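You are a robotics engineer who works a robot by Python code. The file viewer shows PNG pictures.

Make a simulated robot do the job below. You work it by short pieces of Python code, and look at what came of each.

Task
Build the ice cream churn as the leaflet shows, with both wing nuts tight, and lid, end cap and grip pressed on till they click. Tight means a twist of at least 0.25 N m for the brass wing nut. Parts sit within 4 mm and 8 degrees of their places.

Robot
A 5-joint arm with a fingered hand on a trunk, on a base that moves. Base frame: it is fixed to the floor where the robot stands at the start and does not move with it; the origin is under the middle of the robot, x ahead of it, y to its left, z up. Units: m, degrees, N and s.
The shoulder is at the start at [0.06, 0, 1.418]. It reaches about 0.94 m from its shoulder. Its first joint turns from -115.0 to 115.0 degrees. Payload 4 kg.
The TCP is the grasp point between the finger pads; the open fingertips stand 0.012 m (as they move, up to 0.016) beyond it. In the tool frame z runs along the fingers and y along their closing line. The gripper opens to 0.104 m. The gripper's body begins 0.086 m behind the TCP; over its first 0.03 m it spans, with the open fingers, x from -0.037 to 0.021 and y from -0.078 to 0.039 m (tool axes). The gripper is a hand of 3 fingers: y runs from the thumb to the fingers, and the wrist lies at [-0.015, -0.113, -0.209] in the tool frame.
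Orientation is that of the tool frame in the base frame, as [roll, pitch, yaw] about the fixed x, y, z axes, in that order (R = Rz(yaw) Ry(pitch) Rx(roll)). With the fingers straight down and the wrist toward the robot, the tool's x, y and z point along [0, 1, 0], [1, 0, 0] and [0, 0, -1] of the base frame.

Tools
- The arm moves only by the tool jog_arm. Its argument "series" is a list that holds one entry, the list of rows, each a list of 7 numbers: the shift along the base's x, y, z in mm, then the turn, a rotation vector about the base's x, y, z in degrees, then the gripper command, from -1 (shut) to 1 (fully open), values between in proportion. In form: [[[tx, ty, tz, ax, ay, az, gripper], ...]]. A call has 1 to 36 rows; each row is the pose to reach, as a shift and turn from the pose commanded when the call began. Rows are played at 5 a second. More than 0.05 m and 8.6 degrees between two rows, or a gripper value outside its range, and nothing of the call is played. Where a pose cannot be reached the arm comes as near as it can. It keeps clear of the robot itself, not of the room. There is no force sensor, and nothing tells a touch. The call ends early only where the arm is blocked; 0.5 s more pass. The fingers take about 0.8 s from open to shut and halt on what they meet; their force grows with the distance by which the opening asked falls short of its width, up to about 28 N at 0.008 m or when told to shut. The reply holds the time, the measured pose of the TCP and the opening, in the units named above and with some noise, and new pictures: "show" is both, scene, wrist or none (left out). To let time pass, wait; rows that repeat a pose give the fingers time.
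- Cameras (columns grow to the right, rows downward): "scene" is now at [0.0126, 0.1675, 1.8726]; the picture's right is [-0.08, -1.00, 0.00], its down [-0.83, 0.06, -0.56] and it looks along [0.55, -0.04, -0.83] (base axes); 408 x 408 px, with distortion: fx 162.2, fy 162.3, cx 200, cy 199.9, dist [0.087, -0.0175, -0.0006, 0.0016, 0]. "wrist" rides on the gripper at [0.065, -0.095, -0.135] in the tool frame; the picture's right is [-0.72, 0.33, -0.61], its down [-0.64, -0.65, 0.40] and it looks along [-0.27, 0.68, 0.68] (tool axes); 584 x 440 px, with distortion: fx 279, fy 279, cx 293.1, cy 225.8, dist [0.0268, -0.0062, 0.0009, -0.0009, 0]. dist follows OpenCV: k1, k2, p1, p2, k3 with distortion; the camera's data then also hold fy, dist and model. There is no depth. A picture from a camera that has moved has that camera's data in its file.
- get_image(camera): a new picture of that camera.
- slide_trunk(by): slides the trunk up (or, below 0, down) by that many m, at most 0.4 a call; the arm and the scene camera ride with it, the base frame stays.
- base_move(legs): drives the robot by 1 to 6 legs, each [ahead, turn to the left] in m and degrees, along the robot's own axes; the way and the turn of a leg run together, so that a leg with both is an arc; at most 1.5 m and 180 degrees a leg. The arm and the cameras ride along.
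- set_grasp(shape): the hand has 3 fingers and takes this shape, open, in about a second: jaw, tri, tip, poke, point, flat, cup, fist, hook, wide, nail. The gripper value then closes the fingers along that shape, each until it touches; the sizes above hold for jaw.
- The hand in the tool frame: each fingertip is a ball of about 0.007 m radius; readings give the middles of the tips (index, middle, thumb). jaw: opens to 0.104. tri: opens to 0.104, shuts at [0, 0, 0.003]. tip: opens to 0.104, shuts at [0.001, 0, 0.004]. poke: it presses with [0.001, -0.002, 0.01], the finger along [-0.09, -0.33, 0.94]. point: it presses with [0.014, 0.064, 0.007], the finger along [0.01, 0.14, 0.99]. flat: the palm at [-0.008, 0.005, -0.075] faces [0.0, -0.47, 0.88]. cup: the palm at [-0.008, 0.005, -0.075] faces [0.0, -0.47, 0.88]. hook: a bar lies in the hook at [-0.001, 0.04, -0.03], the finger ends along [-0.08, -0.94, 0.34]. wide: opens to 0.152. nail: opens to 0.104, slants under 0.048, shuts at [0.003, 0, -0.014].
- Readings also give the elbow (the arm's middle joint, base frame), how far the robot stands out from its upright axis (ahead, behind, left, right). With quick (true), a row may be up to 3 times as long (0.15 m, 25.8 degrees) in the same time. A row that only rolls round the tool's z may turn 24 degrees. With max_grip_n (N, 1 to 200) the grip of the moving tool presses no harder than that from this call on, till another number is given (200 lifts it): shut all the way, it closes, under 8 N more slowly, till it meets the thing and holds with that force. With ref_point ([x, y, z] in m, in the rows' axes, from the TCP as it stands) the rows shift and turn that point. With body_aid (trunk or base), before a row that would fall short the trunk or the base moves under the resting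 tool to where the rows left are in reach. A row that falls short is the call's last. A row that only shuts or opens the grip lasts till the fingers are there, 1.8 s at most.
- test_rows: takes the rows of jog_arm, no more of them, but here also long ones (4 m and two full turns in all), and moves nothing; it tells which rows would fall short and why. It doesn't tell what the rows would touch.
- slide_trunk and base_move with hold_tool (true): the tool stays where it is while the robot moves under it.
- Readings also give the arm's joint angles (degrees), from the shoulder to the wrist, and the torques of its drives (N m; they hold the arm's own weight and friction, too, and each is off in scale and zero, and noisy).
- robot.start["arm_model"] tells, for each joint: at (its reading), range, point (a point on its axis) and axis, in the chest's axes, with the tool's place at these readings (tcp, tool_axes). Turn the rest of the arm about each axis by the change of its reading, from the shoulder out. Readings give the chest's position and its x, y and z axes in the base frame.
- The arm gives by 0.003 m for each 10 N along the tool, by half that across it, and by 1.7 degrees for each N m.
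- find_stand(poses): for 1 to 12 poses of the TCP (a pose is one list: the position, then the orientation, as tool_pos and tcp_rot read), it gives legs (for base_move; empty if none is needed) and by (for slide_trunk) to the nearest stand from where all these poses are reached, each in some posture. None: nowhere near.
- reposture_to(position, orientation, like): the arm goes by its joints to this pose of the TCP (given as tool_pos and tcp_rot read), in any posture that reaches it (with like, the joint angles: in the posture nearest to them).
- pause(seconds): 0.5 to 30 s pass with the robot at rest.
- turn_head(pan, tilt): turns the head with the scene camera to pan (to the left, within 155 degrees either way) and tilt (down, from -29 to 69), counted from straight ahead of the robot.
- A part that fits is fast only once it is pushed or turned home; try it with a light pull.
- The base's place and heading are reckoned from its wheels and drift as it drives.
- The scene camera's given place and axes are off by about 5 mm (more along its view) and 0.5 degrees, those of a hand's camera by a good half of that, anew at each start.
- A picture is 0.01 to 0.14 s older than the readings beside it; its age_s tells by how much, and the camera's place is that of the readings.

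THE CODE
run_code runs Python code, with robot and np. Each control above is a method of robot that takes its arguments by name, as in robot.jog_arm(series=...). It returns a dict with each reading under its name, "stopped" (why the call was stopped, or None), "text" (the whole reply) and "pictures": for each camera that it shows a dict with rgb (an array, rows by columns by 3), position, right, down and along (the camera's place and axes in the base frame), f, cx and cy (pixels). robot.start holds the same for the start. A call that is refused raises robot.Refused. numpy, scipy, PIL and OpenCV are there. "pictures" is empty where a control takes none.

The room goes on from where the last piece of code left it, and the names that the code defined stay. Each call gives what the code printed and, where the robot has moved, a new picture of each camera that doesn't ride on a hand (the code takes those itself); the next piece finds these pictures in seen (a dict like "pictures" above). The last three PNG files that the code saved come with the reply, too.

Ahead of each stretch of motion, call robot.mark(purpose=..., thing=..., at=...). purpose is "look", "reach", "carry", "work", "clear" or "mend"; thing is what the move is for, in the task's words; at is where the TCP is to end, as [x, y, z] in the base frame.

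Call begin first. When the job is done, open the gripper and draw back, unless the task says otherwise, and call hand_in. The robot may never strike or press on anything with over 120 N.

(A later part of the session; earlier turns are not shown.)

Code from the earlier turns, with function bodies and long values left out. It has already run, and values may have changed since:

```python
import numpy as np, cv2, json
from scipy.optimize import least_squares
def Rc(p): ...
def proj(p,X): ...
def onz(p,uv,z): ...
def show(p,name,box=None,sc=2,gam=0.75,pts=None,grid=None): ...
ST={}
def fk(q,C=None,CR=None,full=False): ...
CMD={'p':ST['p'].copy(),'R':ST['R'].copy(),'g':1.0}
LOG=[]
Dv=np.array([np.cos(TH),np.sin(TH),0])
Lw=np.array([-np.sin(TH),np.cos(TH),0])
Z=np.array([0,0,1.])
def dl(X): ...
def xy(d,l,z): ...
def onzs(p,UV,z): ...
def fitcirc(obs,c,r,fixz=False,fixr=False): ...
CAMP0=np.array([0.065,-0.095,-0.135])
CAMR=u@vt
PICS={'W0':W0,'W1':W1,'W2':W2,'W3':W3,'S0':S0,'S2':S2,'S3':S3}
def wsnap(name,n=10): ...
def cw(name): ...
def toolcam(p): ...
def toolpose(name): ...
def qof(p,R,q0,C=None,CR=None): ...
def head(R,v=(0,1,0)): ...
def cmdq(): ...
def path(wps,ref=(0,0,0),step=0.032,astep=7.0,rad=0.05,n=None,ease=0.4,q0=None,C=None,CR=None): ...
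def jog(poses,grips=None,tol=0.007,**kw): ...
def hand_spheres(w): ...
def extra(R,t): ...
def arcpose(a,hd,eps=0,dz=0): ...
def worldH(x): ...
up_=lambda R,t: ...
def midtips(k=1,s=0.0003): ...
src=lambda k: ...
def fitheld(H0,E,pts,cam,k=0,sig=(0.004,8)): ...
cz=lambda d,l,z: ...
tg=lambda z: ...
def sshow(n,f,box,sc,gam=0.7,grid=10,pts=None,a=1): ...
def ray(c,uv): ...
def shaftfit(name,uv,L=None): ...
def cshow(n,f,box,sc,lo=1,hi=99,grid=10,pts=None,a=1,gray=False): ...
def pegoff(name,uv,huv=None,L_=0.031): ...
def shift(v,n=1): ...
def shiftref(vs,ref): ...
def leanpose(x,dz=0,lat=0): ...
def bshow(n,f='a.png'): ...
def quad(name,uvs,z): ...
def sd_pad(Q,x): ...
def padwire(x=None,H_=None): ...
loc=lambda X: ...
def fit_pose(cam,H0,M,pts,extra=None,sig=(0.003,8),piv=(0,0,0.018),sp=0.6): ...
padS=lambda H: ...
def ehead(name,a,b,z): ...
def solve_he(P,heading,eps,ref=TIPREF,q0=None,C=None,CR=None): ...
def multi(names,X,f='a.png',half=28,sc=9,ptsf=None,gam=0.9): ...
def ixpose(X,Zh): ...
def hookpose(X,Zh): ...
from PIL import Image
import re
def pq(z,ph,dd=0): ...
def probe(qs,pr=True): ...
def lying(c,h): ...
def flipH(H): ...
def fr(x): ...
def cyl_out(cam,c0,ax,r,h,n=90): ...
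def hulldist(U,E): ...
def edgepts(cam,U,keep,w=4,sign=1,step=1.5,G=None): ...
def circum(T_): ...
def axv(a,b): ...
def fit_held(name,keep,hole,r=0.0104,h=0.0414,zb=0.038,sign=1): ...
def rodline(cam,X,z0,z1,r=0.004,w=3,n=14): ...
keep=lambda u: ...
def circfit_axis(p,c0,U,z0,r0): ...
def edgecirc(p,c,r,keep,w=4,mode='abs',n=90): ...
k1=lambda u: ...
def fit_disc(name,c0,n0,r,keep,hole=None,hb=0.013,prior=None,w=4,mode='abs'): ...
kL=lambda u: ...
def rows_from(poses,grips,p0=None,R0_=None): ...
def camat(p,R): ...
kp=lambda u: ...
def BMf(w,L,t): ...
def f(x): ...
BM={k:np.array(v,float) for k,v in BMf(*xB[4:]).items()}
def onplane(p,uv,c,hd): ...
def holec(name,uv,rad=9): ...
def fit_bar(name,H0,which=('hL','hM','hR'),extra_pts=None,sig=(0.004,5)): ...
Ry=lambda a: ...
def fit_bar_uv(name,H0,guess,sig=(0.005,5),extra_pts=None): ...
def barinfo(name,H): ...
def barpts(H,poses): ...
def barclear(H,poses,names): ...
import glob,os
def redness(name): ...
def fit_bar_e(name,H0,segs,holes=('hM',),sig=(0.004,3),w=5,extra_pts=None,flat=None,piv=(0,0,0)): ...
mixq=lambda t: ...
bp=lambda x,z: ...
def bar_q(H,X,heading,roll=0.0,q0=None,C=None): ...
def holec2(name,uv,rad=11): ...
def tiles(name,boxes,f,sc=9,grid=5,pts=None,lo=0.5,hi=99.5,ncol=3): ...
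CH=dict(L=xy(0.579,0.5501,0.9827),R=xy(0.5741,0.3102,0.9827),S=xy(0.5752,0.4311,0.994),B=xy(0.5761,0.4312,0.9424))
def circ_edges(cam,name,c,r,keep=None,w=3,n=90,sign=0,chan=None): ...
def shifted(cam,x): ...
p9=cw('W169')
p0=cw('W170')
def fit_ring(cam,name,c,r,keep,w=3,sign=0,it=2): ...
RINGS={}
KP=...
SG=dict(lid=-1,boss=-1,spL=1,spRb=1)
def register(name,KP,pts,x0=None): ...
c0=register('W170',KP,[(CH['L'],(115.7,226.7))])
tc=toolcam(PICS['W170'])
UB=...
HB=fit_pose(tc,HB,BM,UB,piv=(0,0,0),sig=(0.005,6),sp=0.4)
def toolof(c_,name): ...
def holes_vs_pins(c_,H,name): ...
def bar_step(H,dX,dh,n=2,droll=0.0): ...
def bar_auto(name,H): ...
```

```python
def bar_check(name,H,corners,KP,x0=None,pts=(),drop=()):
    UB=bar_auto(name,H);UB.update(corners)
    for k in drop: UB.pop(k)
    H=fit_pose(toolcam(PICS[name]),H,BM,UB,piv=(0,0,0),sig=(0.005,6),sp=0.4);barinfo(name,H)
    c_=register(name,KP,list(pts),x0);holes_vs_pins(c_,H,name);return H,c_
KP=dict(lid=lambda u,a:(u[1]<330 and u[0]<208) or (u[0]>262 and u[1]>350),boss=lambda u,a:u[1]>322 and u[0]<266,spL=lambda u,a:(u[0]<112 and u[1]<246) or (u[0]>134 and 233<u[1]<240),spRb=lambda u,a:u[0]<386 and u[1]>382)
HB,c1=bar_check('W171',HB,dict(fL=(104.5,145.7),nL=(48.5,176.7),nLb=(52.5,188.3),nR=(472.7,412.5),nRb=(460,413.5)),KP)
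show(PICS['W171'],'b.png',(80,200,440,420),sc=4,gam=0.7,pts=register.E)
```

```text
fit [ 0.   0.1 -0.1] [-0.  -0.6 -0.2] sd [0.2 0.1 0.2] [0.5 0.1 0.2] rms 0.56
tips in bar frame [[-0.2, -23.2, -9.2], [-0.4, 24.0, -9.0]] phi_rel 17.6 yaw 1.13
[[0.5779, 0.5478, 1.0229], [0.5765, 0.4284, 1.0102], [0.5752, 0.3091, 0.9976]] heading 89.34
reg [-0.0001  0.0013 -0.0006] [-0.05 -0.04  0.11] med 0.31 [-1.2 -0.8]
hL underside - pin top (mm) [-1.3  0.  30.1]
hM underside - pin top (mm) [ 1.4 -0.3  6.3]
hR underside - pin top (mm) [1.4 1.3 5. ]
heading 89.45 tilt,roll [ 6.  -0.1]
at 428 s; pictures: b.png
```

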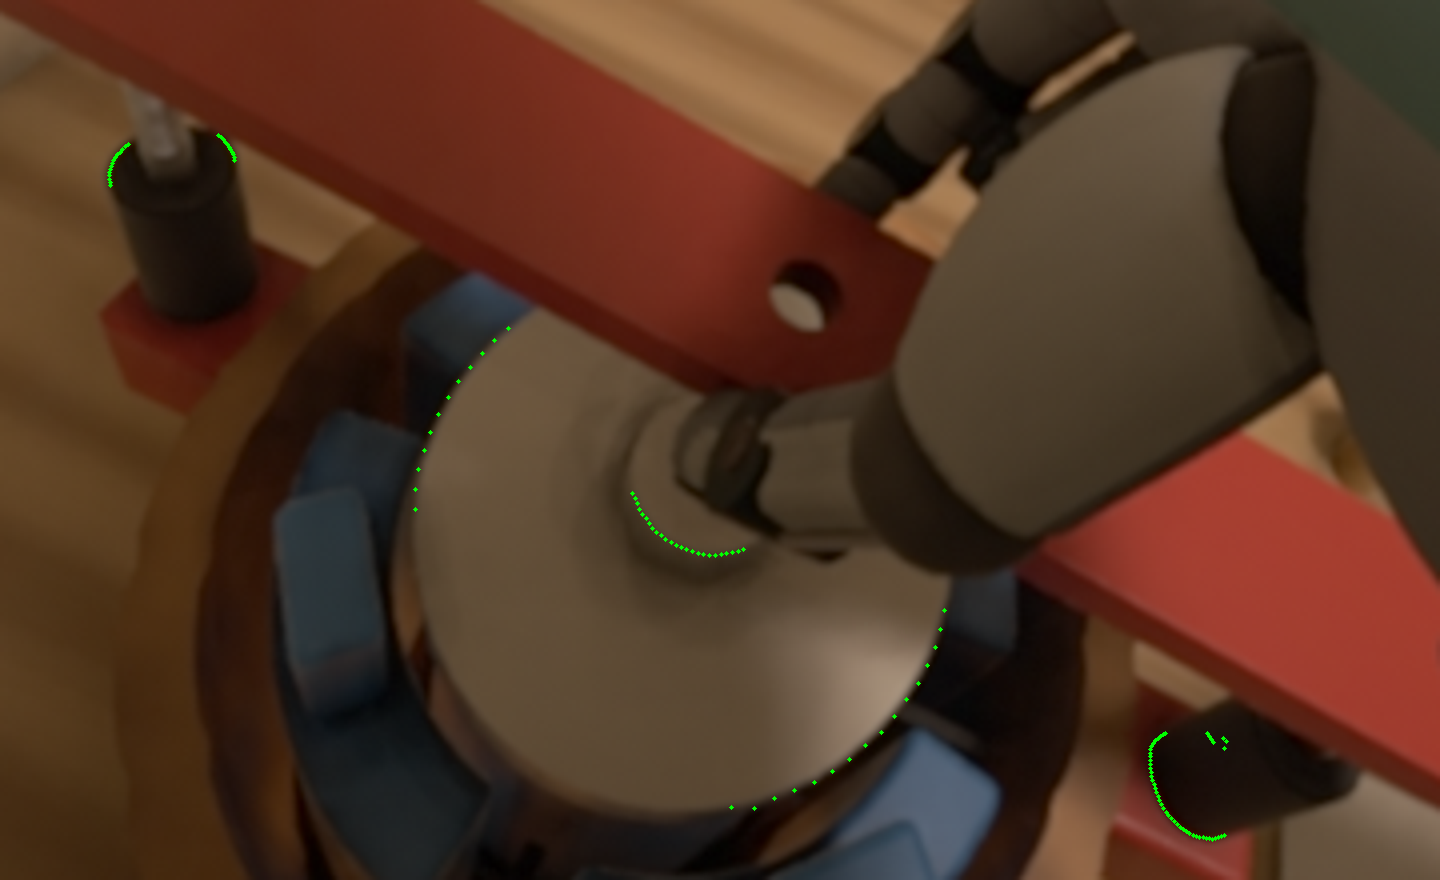

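```python
jog(bar_step(HB,(-0.0006,-0.0005,-0.003),-0.45,2)+[],-1.0) if False else None
P=bar_step(HB,(-0.0006,-0.0005,-0.003),-0.45,2);qq=qof(*P[-1],ST['q']);cB=HB[0]@[0,0,-0.0095]+HB[1];c=P[-1][0]+P[-1][1]@cB
P+=path([c-[0,0,0.008]],ref=cB,n=3,q0=qq,ease=0.2)
jog(P,-1.0);print(ST['fingertips'])
W=wsnap('W172',12)
tiles('W172',[(95,203,145,253),(80,138,130,188),(257,250,307,300),(425,345,475,395),(40,158,90,208),(435,380,485,430)],'a.png',sc=9)
print(bar_auto('W172',HB))
```

```text
t 429.1 dl [0.575  0.4268 0.9921] err [ 0.6 -0.7 -2.5] [ 0.  -0.2 -0.2] w 0.0324 q [-29.2  60.9 140.4 -65.1  36.4] tq [  0.17 -14.35   0.42  -0.87   0.  ] zc 1.388
[[0.0, 0.0216, 0.0039], [-0.0089, -0.0025, -0.0596], [0.0009, -0.0255, 0.0035]]
W172 vs cmd: read [ 0.6 -0.7 -2.5] [ 0.01 -0.18 -0.22] cam [ 1.4 -1.7 -1.3] [-0.01 -0.37 -0.2 ] fk [ 0.3 -1.9 -1.6] [-0.04 -0.13 -0.2 ]
{'hL': array([104.1281, 173.5528]), 'hM': array([281.5454, 273.3372]), 'hR': array([444.804 , 365.8116])}
at 429 s; pictures: scene, a.png
```

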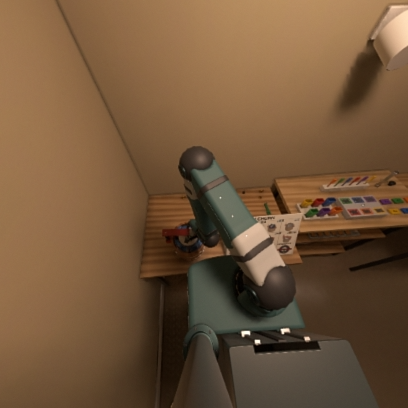

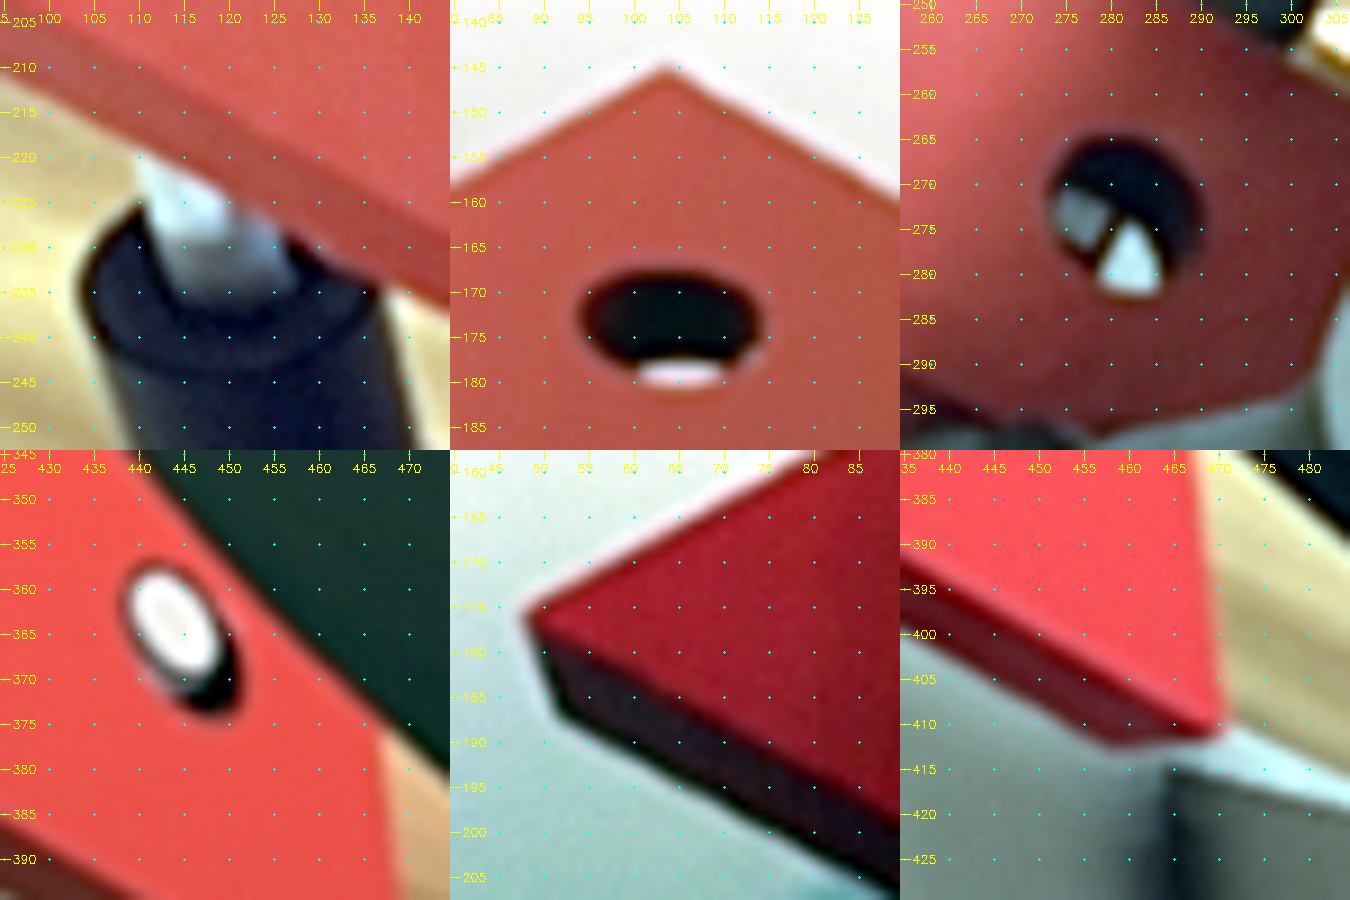

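```python
KP=dict(lid=lambda u,a:(u[1]<330 and u[0]<200) or (u[0]>262 and u[1]>355),boss=lambda u,a:u[1]>322 and u[0]<262,spL=lambda u,a:(u[0]<109 and u[1]<238),spRb=lambda u,a:u[0]<388 and u[1]>385)
HB,c2=bar_check('W172',HB,dict(fL=(103.5,144.5),nL=(47.5,175.6),nLb=(51.5,187.3),nR=(470.8,411.8),nRb=(458.3,413.3)),KP)
show(PICS['W172'],'b.png',(40,140,500,440),sc=3,gam=0.7,pts=np.vstack([register.E,proj(c2,np.array(list(CH.values())))]))
```

```text
fit [-0.1  0.1  0. ] [ 0.1  0.6 -0.2] sd [0.2 0.1 0.2] [0.5 0.1 0.2] rms 0.46
tips in bar frame [[-0.3, -23.1, -9.1], [-0.3, 24.0, -9.0]] phi_rel 17.1 yaw 0.94
[[0.5766, 0.5461, 1.0143], [0.5745, 0.427, 0.9991], [0.5724, 0.308, 0.9839]] heading 89.0
reg [ 0.0004  0.0024 -0.0007] [-0.34 -0.01  0.14] med 0.31 [0.3 0.3]
hL underside - pin top (mm) [-2.1 -1.  20.9]
hM underside - pin top (mm) [-0.  -1.1 -4.9]
hR underside - pin top (mm) [-0.7  0.7 -8.1]
heading 89.15 tilt,roll [ 7.  -0.1]
at 429 s; pictures: b.png
```

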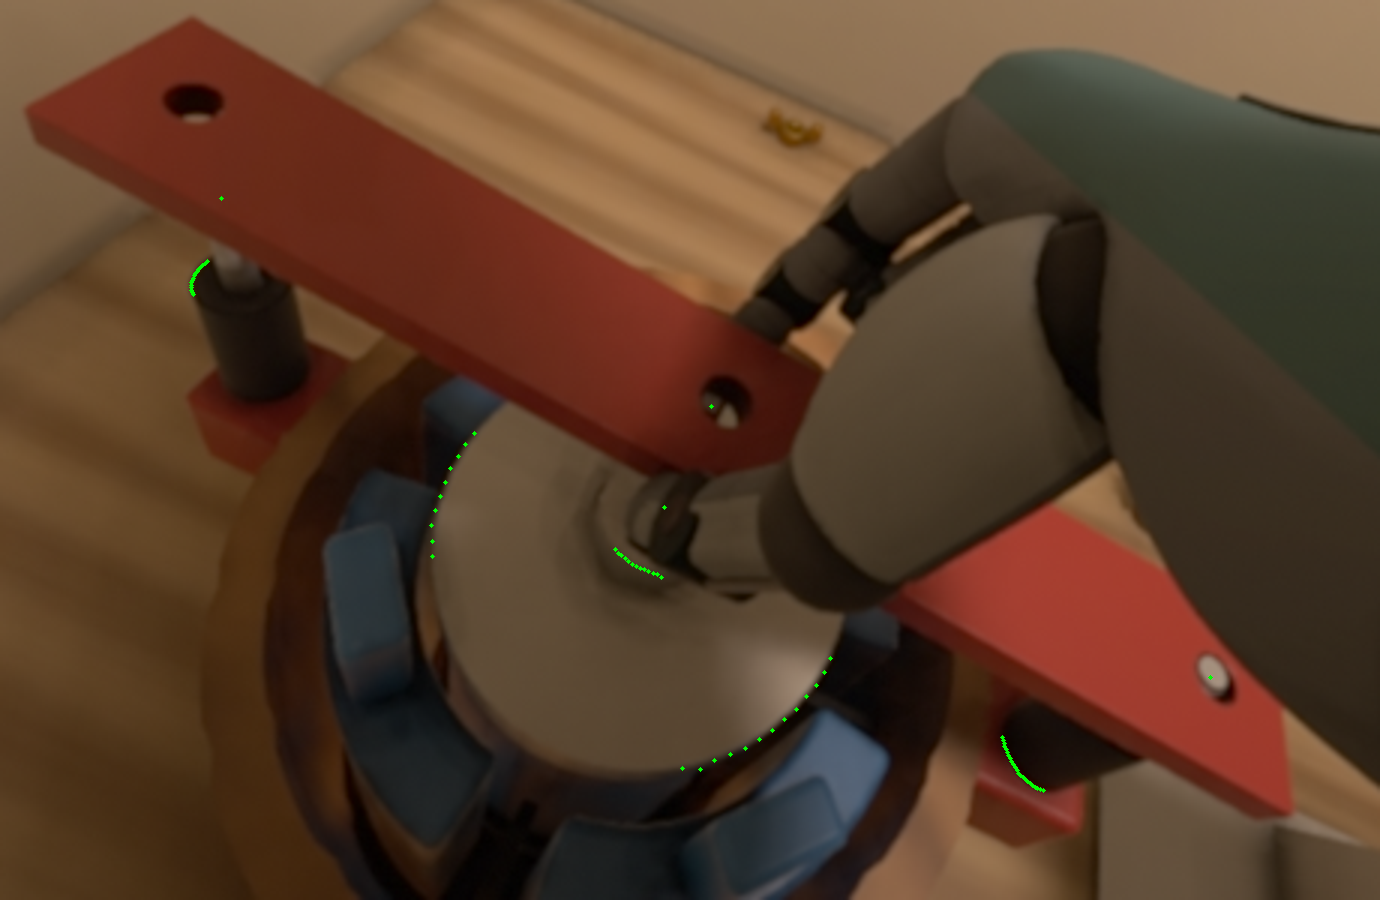

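```python
P=bar_step(HB,(0.0009,0.0007,-0.007),-0.3,2);qq=qof(*P[-1],ST['q']);cB=HB[0]@[0,0,-0.0095]+HB[1];c=P[-1][0]+P[-1][1]@cB
P+=path([c-[0,0,0.017]],ref=cB,n=4,q0=qq,ease=0.3)
jog(P,-1.0);print(ST['fingertips'])
W=wsnap('W173',12)
show(PICS['W173'],'b.png',(40,140,500,440),sc=3,gam=0.7)
```

```text
t 430.6 dl [0.5763 0.4276 0.9685] err [ 1.1 -0.6 -2.1] [-0.  -0.1 -0.1] w 0.0324 q [-29.3  65.6 137.1 -66.7  36.8] tq [  0.31 -14.33   0.71  -1.    -0.01] zc 1.388
[[0.0, 0.0216, 0.0039], [-0.0089, -0.0025, -0.0596], [0.0009, -0.0255, 0.0035]]
W173 vs cmd: read [ 1.1 -0.6 -2.1] [-0.02 -0.07 -0.08] cam [ 1.9  0.1 -1.8] [-0.13 -0.22 -0.06] fk [ 1.1 -1.  -0.7] [-0.06 -0.16 -0.09]
at 431 s; pictures: scene, b.png
```

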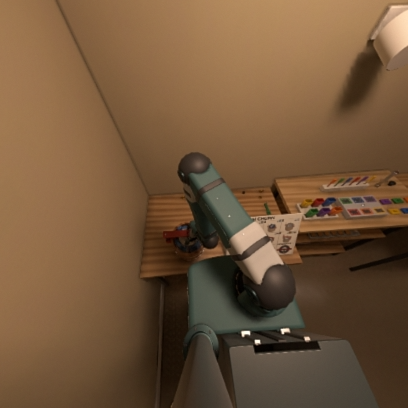

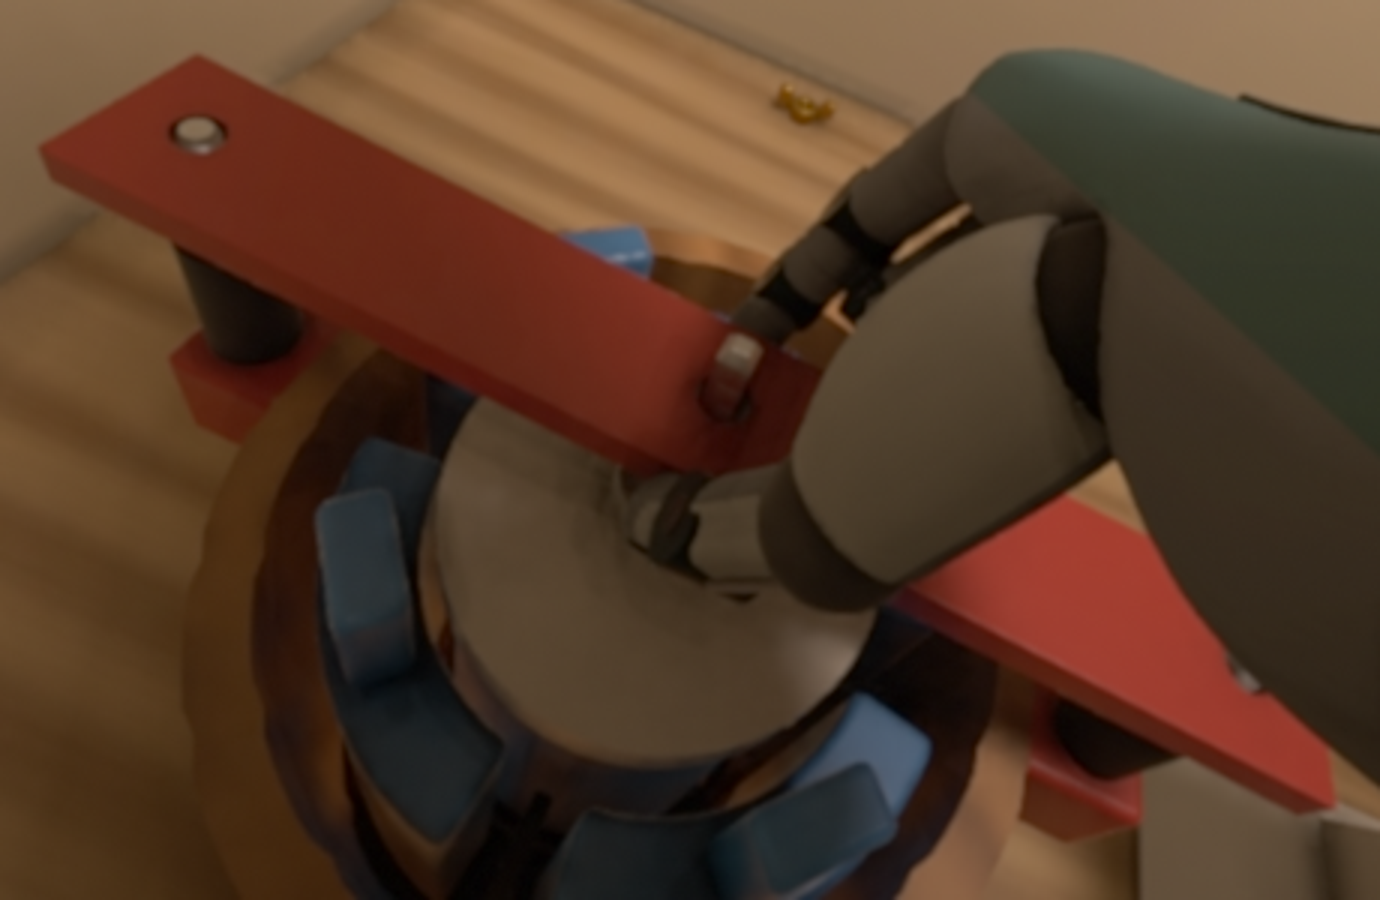

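```python
P=shiftref([[0,0,-0.003],[0,0,-0.0065],[0,0,-0.0095],[0,0,-0.0115]],cB)
jog(P,-1.0);print(ST['fingertips'])
W=wsnap('W174',12)
show(PICS['W174'],'b.png',(40,140,500,440),sc=3,gam=0.7)
```

```text
t 431.7 dl [0.5758 0.4263 0.9603] err [ 0.3 -1.8  1.2] [-0.1 -0.2 -0.2] w 0.0328 q [-29.1  67.4 135.9 -67.4  36.8] tq [  0.11 -11.51   1.51   0.14  -0.18] zc 1.3882
[[0.0011, 0.0225, 0.003], [-0.0089, -0.0025, -0.0596], [0.0, -0.0247, 0.002]]
W174 vs cmd: read [ 0.3 -1.8  1.2] [-0.07 -0.25 -0.16] cam [ 1.4 -1.9  1.9] [-0.05 -0.48 -0.19] fk [ 1.  -2.4  2.3] [-0.04 -0.29 -0.28]
at 432 s; pictures: scene, b.png
```

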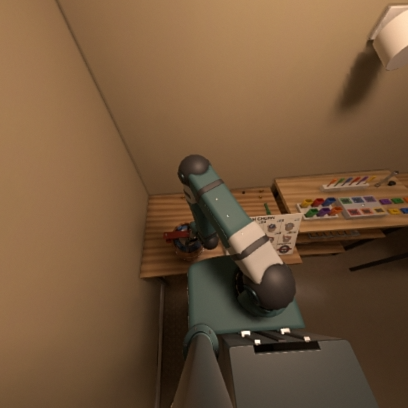

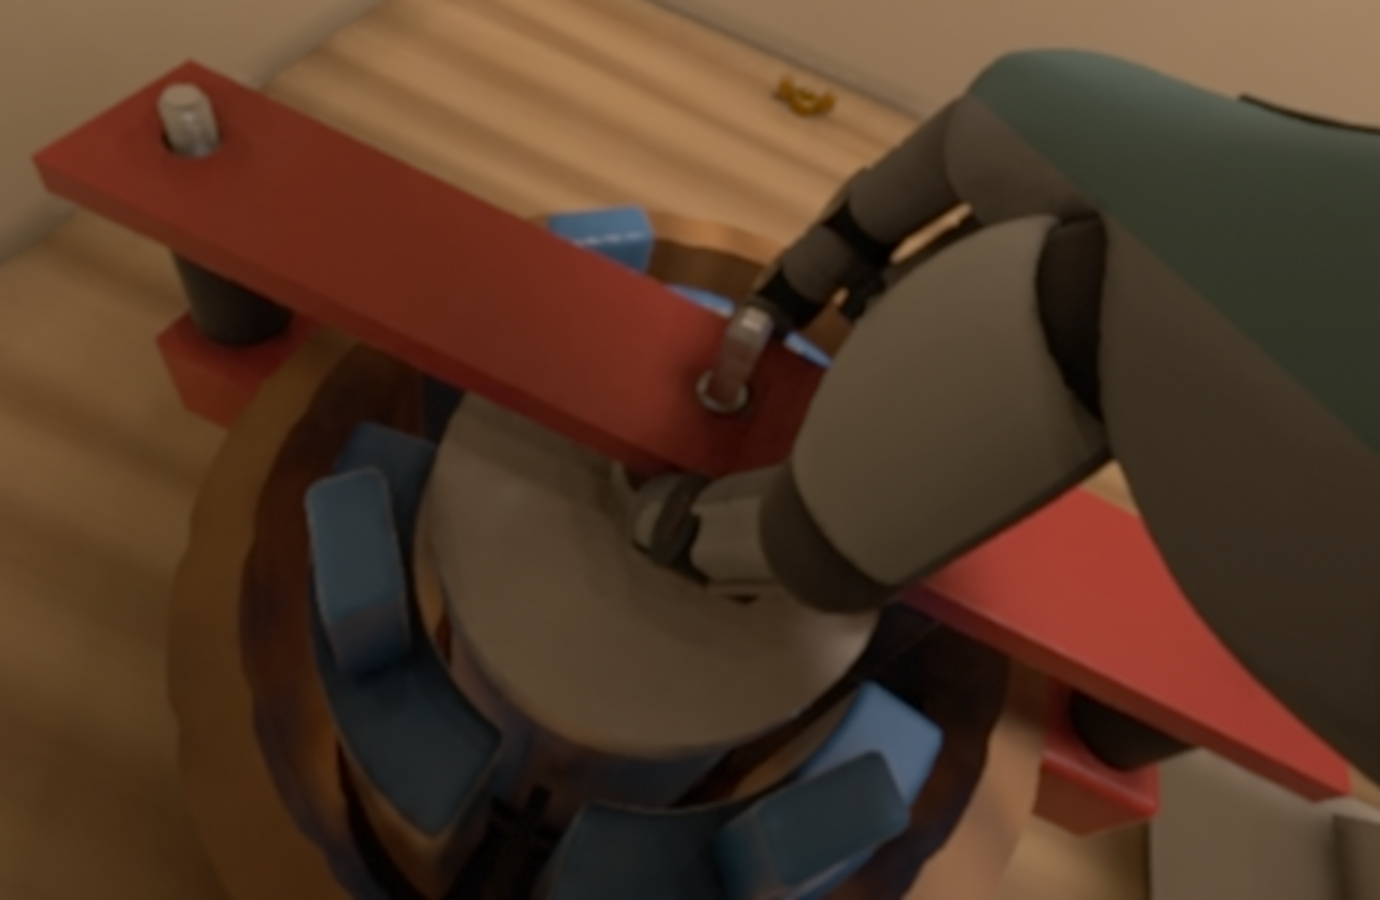

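```python
tiles('W174',[(45,155,135,245),(255,232,315,292),(420,355,500,420)],'a.png',sc=8,ncol=2)
cshow('W174','b.png',(330,290,500,430),8,lo=0.5,hi=99.5,grid=10)
```

```text
at 432 s; pictures: a.png, b.png
```

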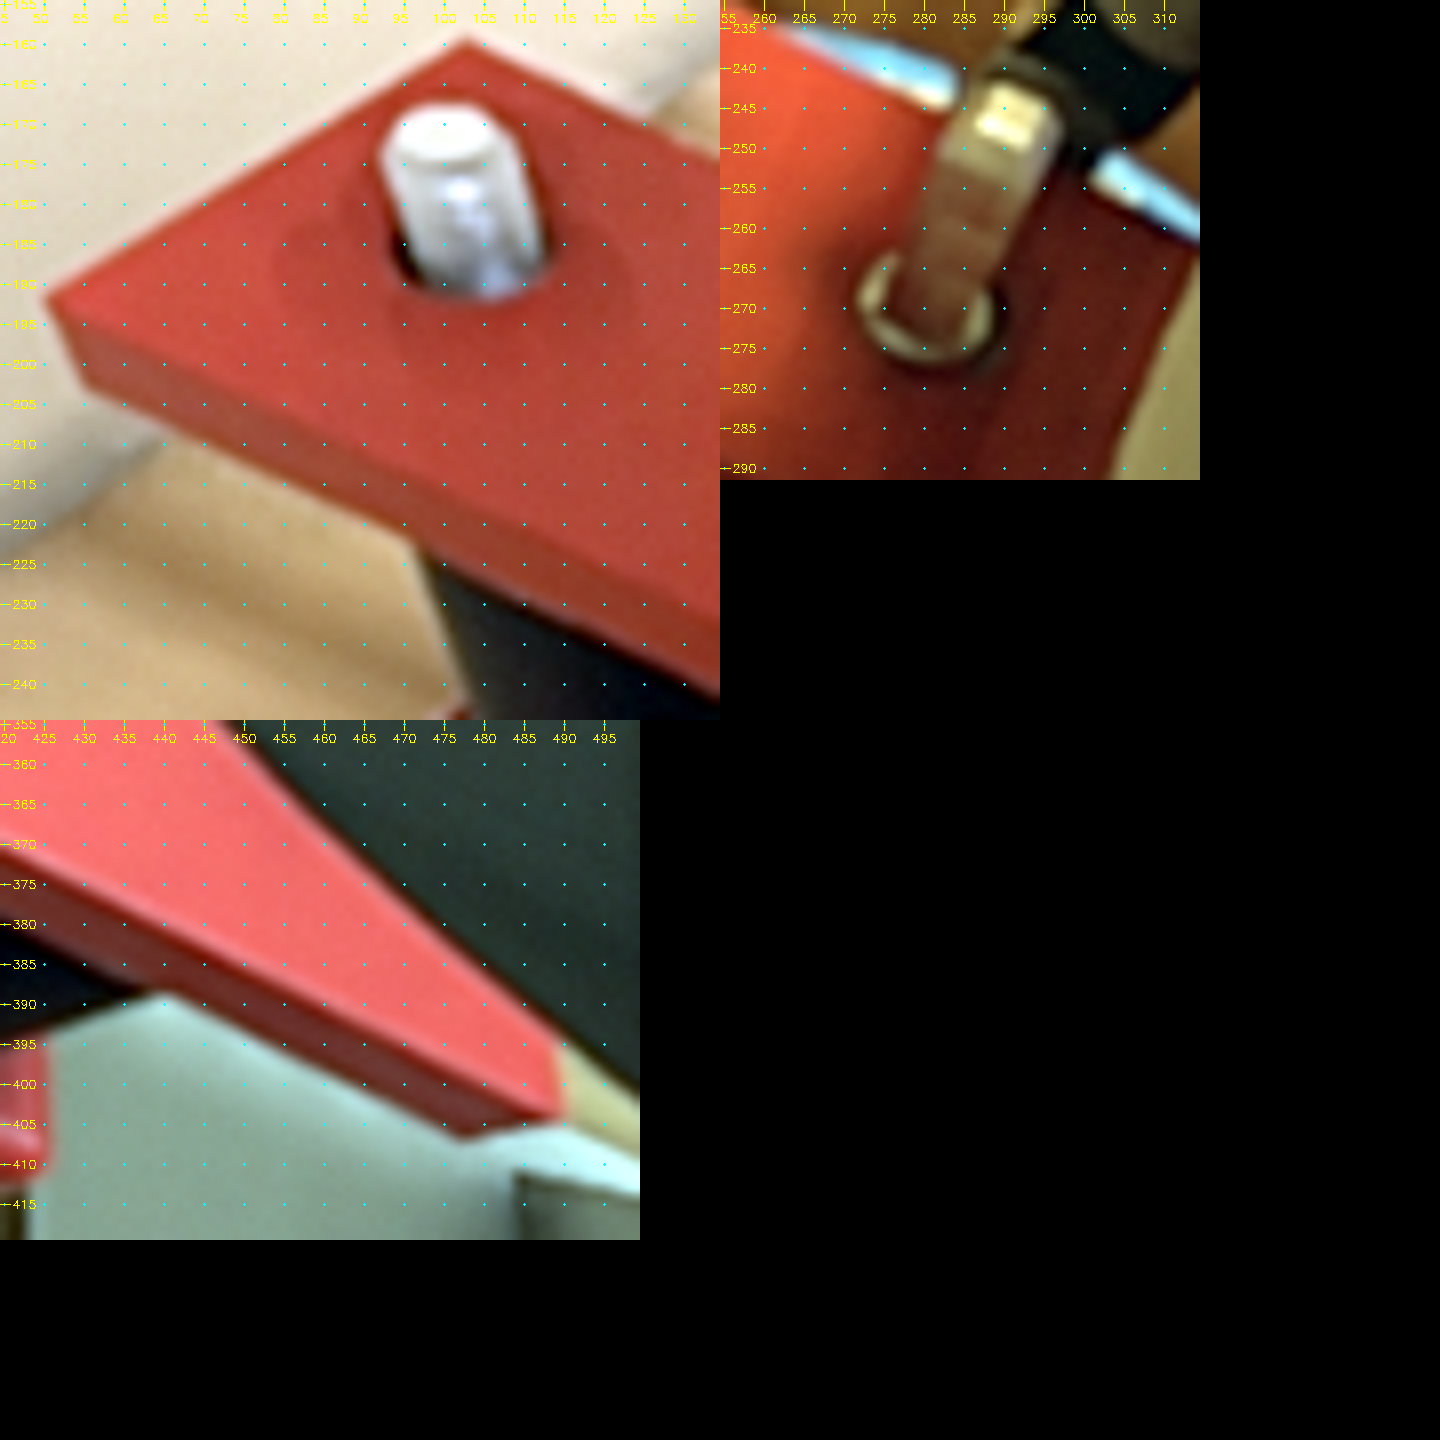

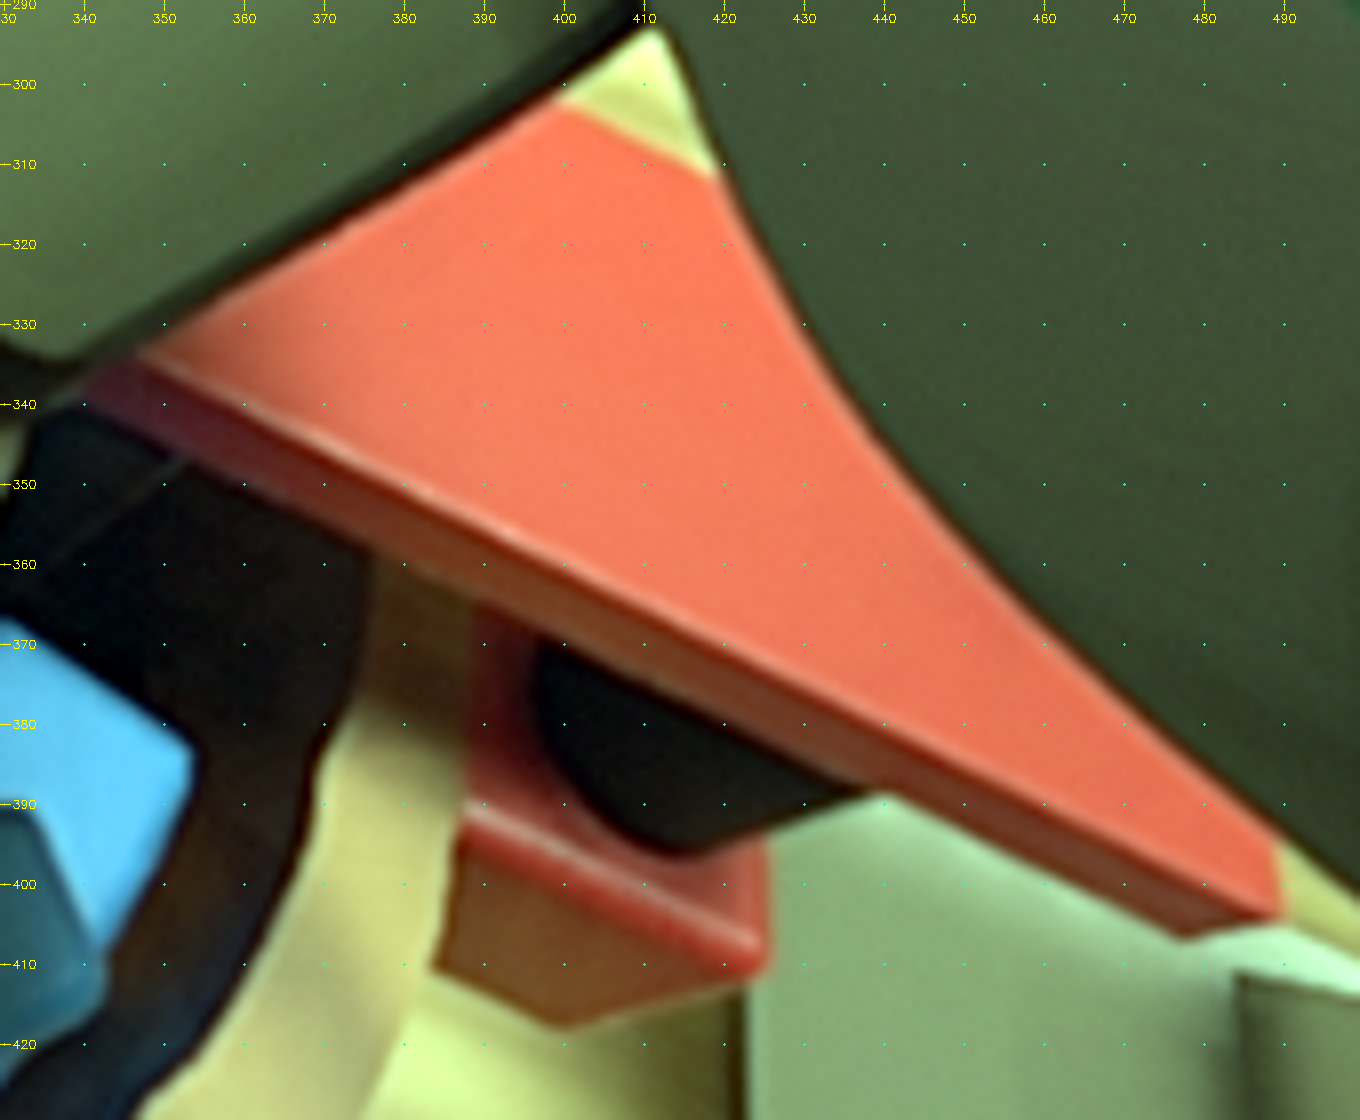

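```python
UB=dict(hL=(103.3,186.5),fL=(103,159.3),nL=(49.7,191.5),nLb=(54.8,203),nR=(490,404.7),nRb=(477.5,407.3))
HB=fit_pose(toolcam(PICS['W174']),(HB[0]@Ry(5),HB[1]),BM,UB,piv=(0,0,0),sig=(0.005,6),sp=0.4);barinfo('W174',HB)
KP=dict(lid=lambda u,a:(290<u[1]<330 and u[0]<200) or (u[0]>262 and 355<u[1]),spRb=lambda u,a:u[0]<412 and u[1]>378)
c4=register('W174',KP,[(CH['L'],(100.3,171))]);Rw,tw=holes_vs_pins(c4,HB,'W174')
print('shaft top seen at',dl(onz(c4,(290.3,246.3),0.994)),dl(CH['S']), 'shoulder ring',dl(onz(c4,(280.3,269.5),tw[2])),dl(tw))
show(PICS['W174'],'b.png',(40,140,500,440),sc=3,gam=0.7,pts=np.vstack([register.E,proj(c4,np.array(list(CH.values()))),proj(toolcam(PICS['W174']),np.array(list(BM.values()))@HB[0].T+HB[1])]))
```

```text
fit [ 1.5  0.1 -0.9] [ 0.3 -0.6 -0.5] sd [0.7 0.1 0.3] [0.5 0.4 0.3] rms 0.42
tips in bar frame [[-0.0, -24.0, -9.2], [-1.6, 23.2, -9.4]] phi_rel 22.6 yaw 0.26
[[0.5769, 0.5484, 0.9725], [0.5754, 0.4285, 0.9683], [0.574, 0.3086, 0.964]] heading 89.31
reg [ 0.0012  0.0021 -0.0001] [-0.39  0.    0.14] med 0.48 [0.1 0.7]
hL underside - pin top (mm) [ -1.   -0.  -20.4]
hM underside - pin top (mm) [  1.7  -1.  -35.1]
hR underside - pin top (mm) [  1.6  -0.  -27.3]
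heading 89.46 tilt,roll [ 1.7 -0.2]
shaft top seen at [0.5764 0.4307 0.994 ] [0.5752 0.4311 0.994 ] shoulder ring [0.5777 0.4304 0.9684] [0.5769 0.4299 0.9684]
at 432 s; pictures: b.png
```

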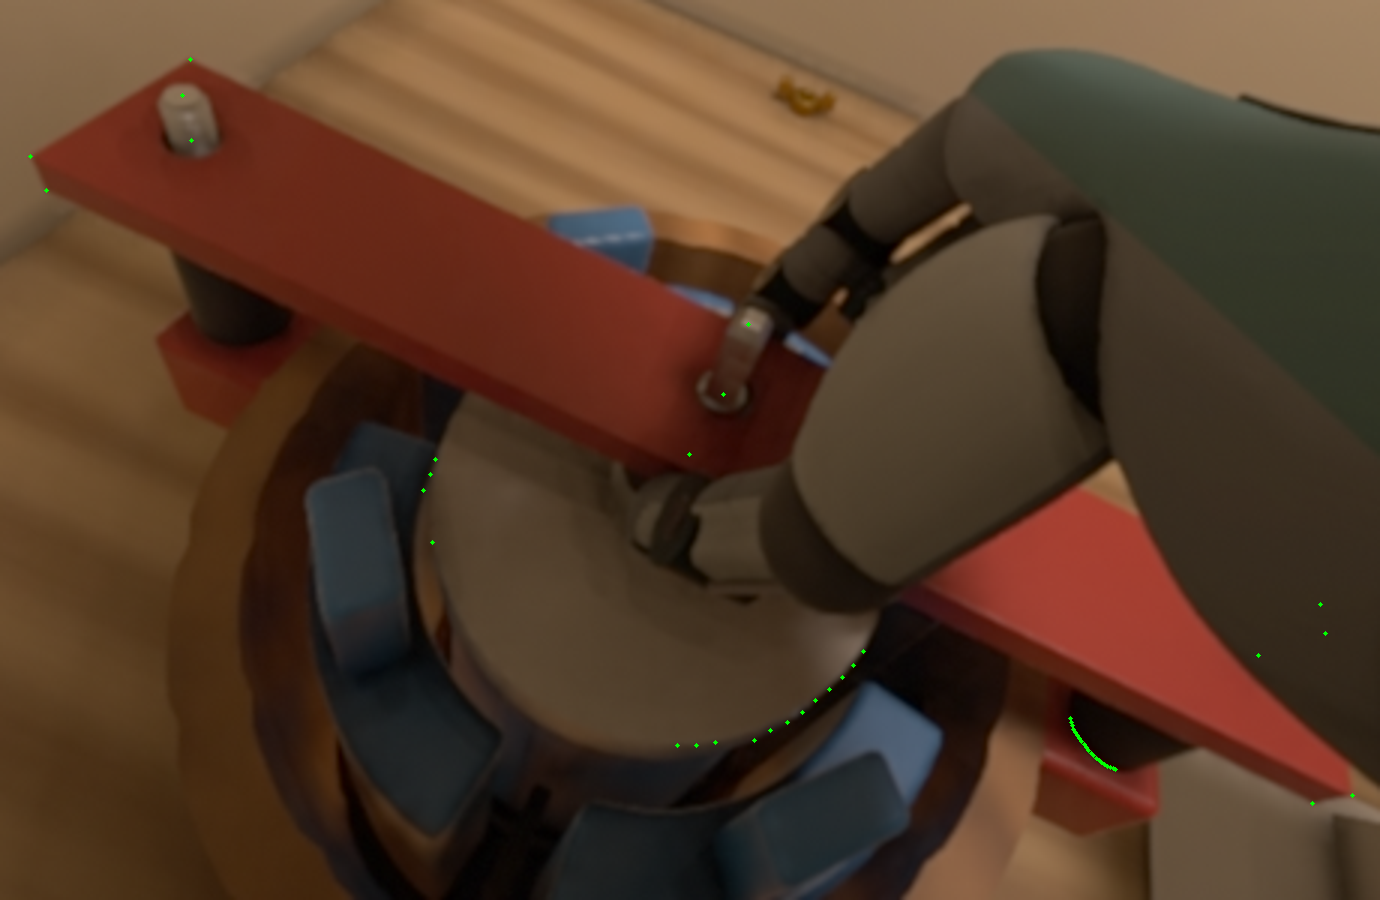

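```python
cB=HB[0]@[0,0,-0.0095]+HB[1]
P=shiftref([[0,0,0.0036]],cB);qq=qof(*P[-1],ST['q']);c=P[-1][0]+P[-1][1]@cB;Ro=CMD['R']@HB[0];h0=head(Ro,(1,0,0));r0=np.degrees(Ro[2,1])
for dz,dh_ in((0.0004,-0.5),(0.0,-0.8),(-0.002,-0.8),(-0.004,-0.8),(-0.0055,-0.8)):
    qq=bar_q(HB,c+0.0006*Lw-0.0002*Dv+Z*dz,h0+dh_,r0,q0=qq);P.append(fk(qq))
jog(P,-1.0);print(ST['fingertips'])
W=wsnap('W175',12)
show(PICS['W175'],'b.png',(40,140,500,440),sc=3,gam=0.7)
tiles('W175',[(45,155,135,245),(255,232,315,292),(420,355,500,420)],'a.png',sc=8,ncol=2)
```

```text
t 433.2 dl [0.575  0.4273 0.9557] err [-0.1 -1.2 -1.5] [-0.2  0.2 -0.2] w 0.0325 q [-29.2  68.4 135.5 -68.1  38. ] tq [ -0.32 -13.8    0.9   -0.64  -0.07] zc 1.3866
[[0.0011, 0.0225, 0.003], [-0.0089, -0.0025, -0.0596], [0.0, -0.0247, 0.002]]
W175 vs cmd: read [-0.1 -1.2 -1.5] [-0.18  0.17 -0.19] cam [ 0.9 -1.6 -0.8] [-0.08  0.06 -0.27] fk [ 0.7 -1.4 -1.5] [-0.09  0.11 -0.25]
at 433 s; pictures: scene, b.png, a.png
```

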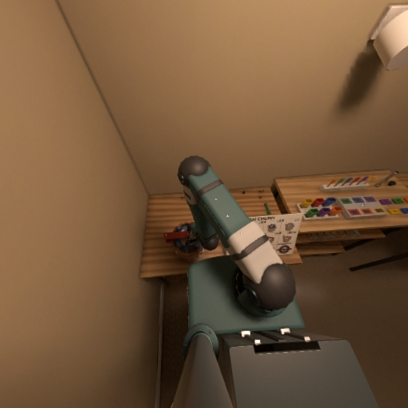

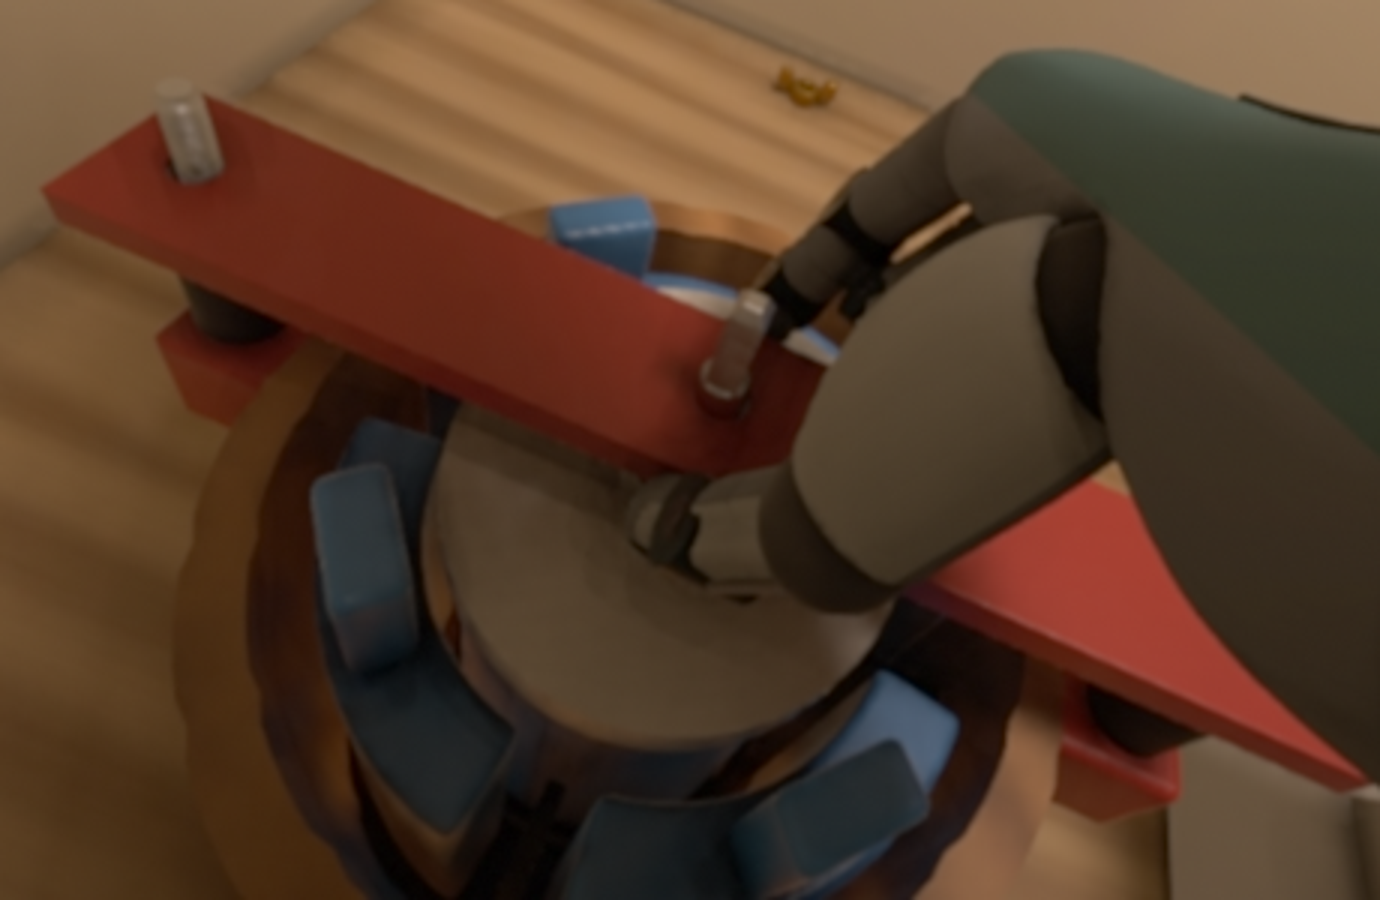

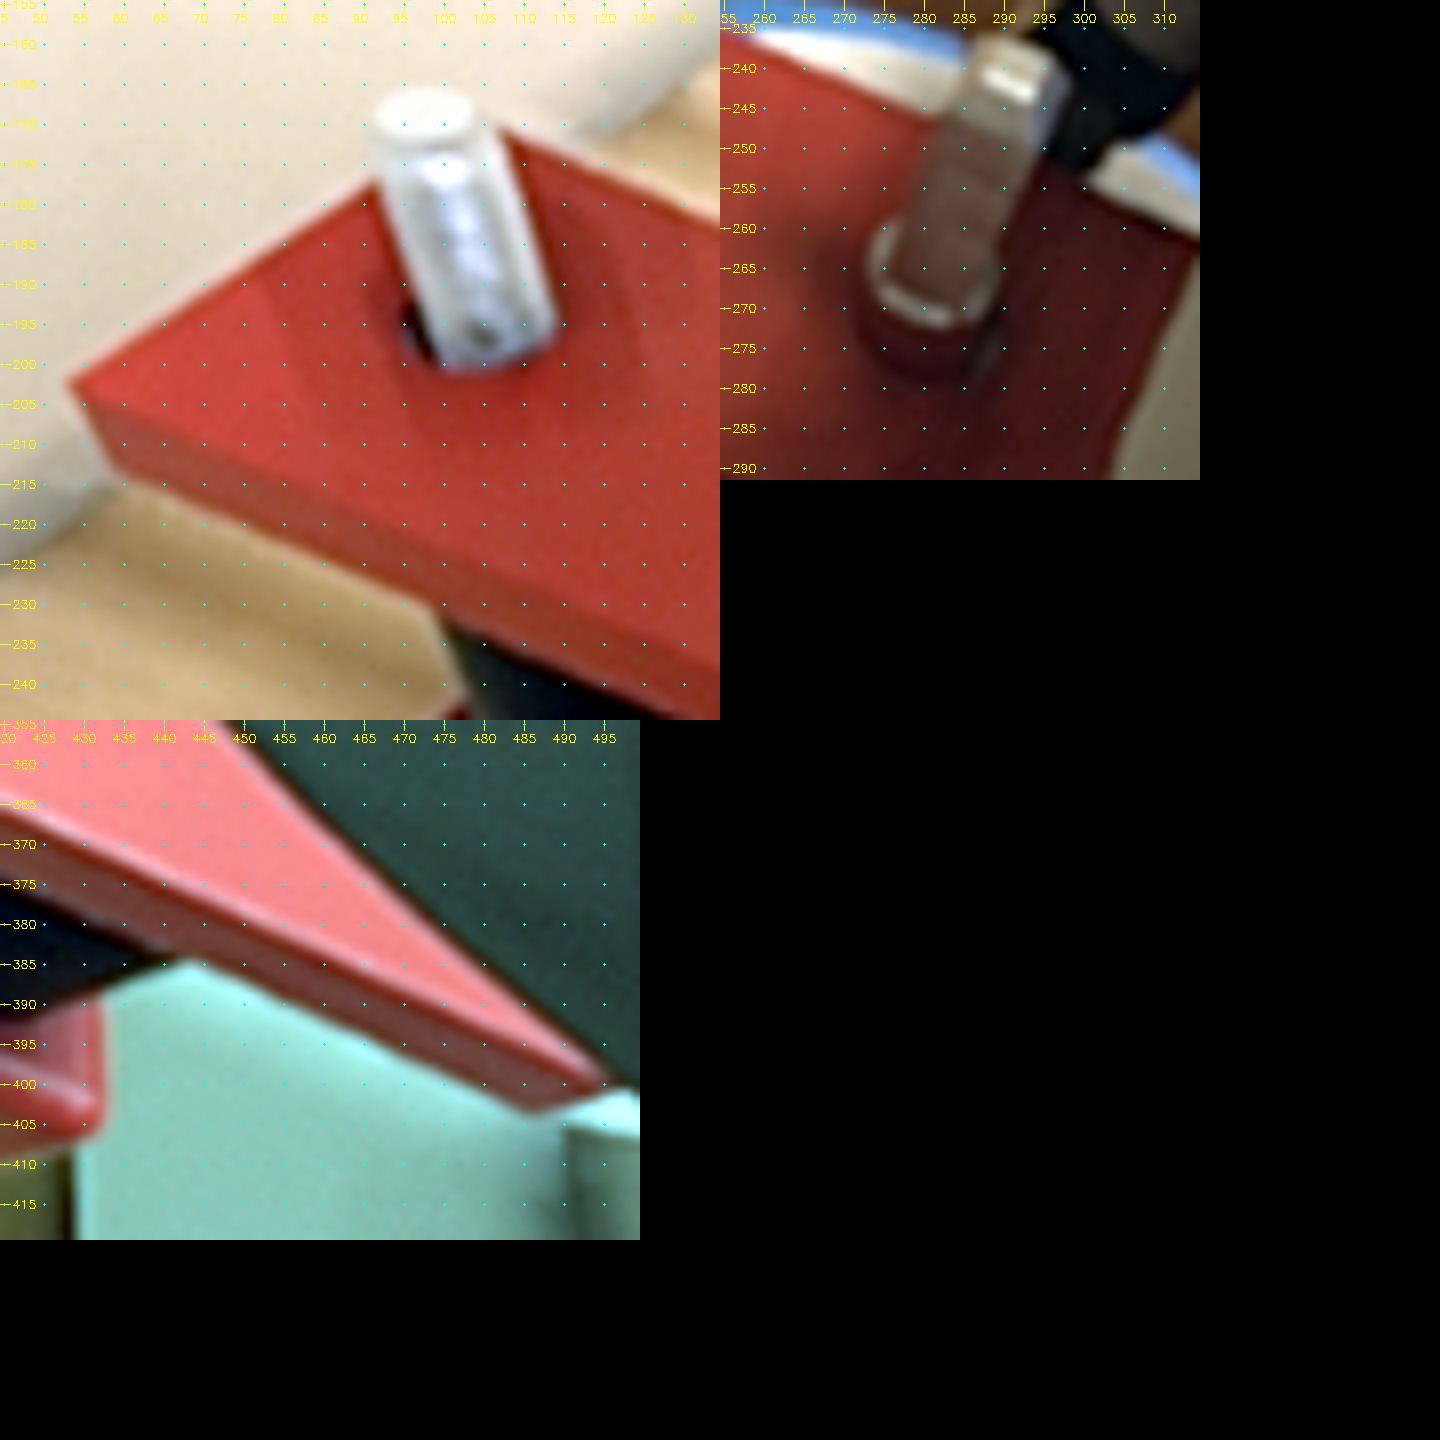

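```python
UB=dict(hL=(104.5,195.7),nL=(52.8,202.3),nLb=(58.3,213.3),nRb=(486.5,404.3),nR=(496.5,401))
HB=fit_pose(toolcam(PICS['W175']),(HB[0]@Ry(2),HB[1]),BM,UB,piv=(0,0,0),sig=(0.001,6),sp=0.4);barinfo('W175',HB)
c5=register('W175',KP,[(CH['L'],(97.5,168.8))]);Rw,tw=holes_vs_pins(c5,HB,'W175')
N1=xy(0.9648,0.460,0.774);T=[]
for n in ['W164','W166','W168','W159','W156','W170']:
    u=proj(cw(n),N1);print(n,u.round(1));b=(int(u[0])-48,int(u[1])-34,int(u[0])+48,int(u[1])+30)
    cshow(n,'t1.png',b,8,lo=0.3,hi=99.7,grid=5);T.append(np.array(Image.open('t1.png')))
os.remove('t1.png');Image.fromarray(np.vstack([np.hstack(T[i:i+2]) for i in(0,2,4)])).save('a.png')
print(min(float(re.search(r'stands out: \[([0-9.]+)',t).group(1)) for t in LOG if 'stands out' in t))
```

```text
fit [-0.2 -0.   1.5] [ 1.  -1.   0.1] sd [0.7 0.1 0.4] [0.8 0.4 0.4] rms 1.4
tips in bar frame [[-0.2, -24.1, -7.4], [-1.5, 23.1, -8.4]] phi_rel 25.6 yaw -0.11
[[0.5774, 0.5496, 0.9619], [0.5748, 0.4296, 0.9623], [0.5722, 0.3097, 0.9627]] heading 88.76
reg [0.0015 0.0009 0.0003] [-0.25 -0.01  0.34] med 0.55 [-0.2  0.6]
hL underside - pin top (mm) [ -0.8   0.3 -30.4]
hM underside - pin top (mm) [  1.1  -0.7 -40.8]
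hR underside - pin top (mm) [  0.3   0.2 -28.6]
heading 89.1 tilt,roll [-0.4  1.3]
W164 [16.8 43.7]
W166 [23.2 50.5]
W168 [ 45.2 104. ]
W159 [231.9 140.2]
W156 [223.7 143.5]
W170 [300.6 185.7]
0.333
at 433 s; pictures: a.png
```

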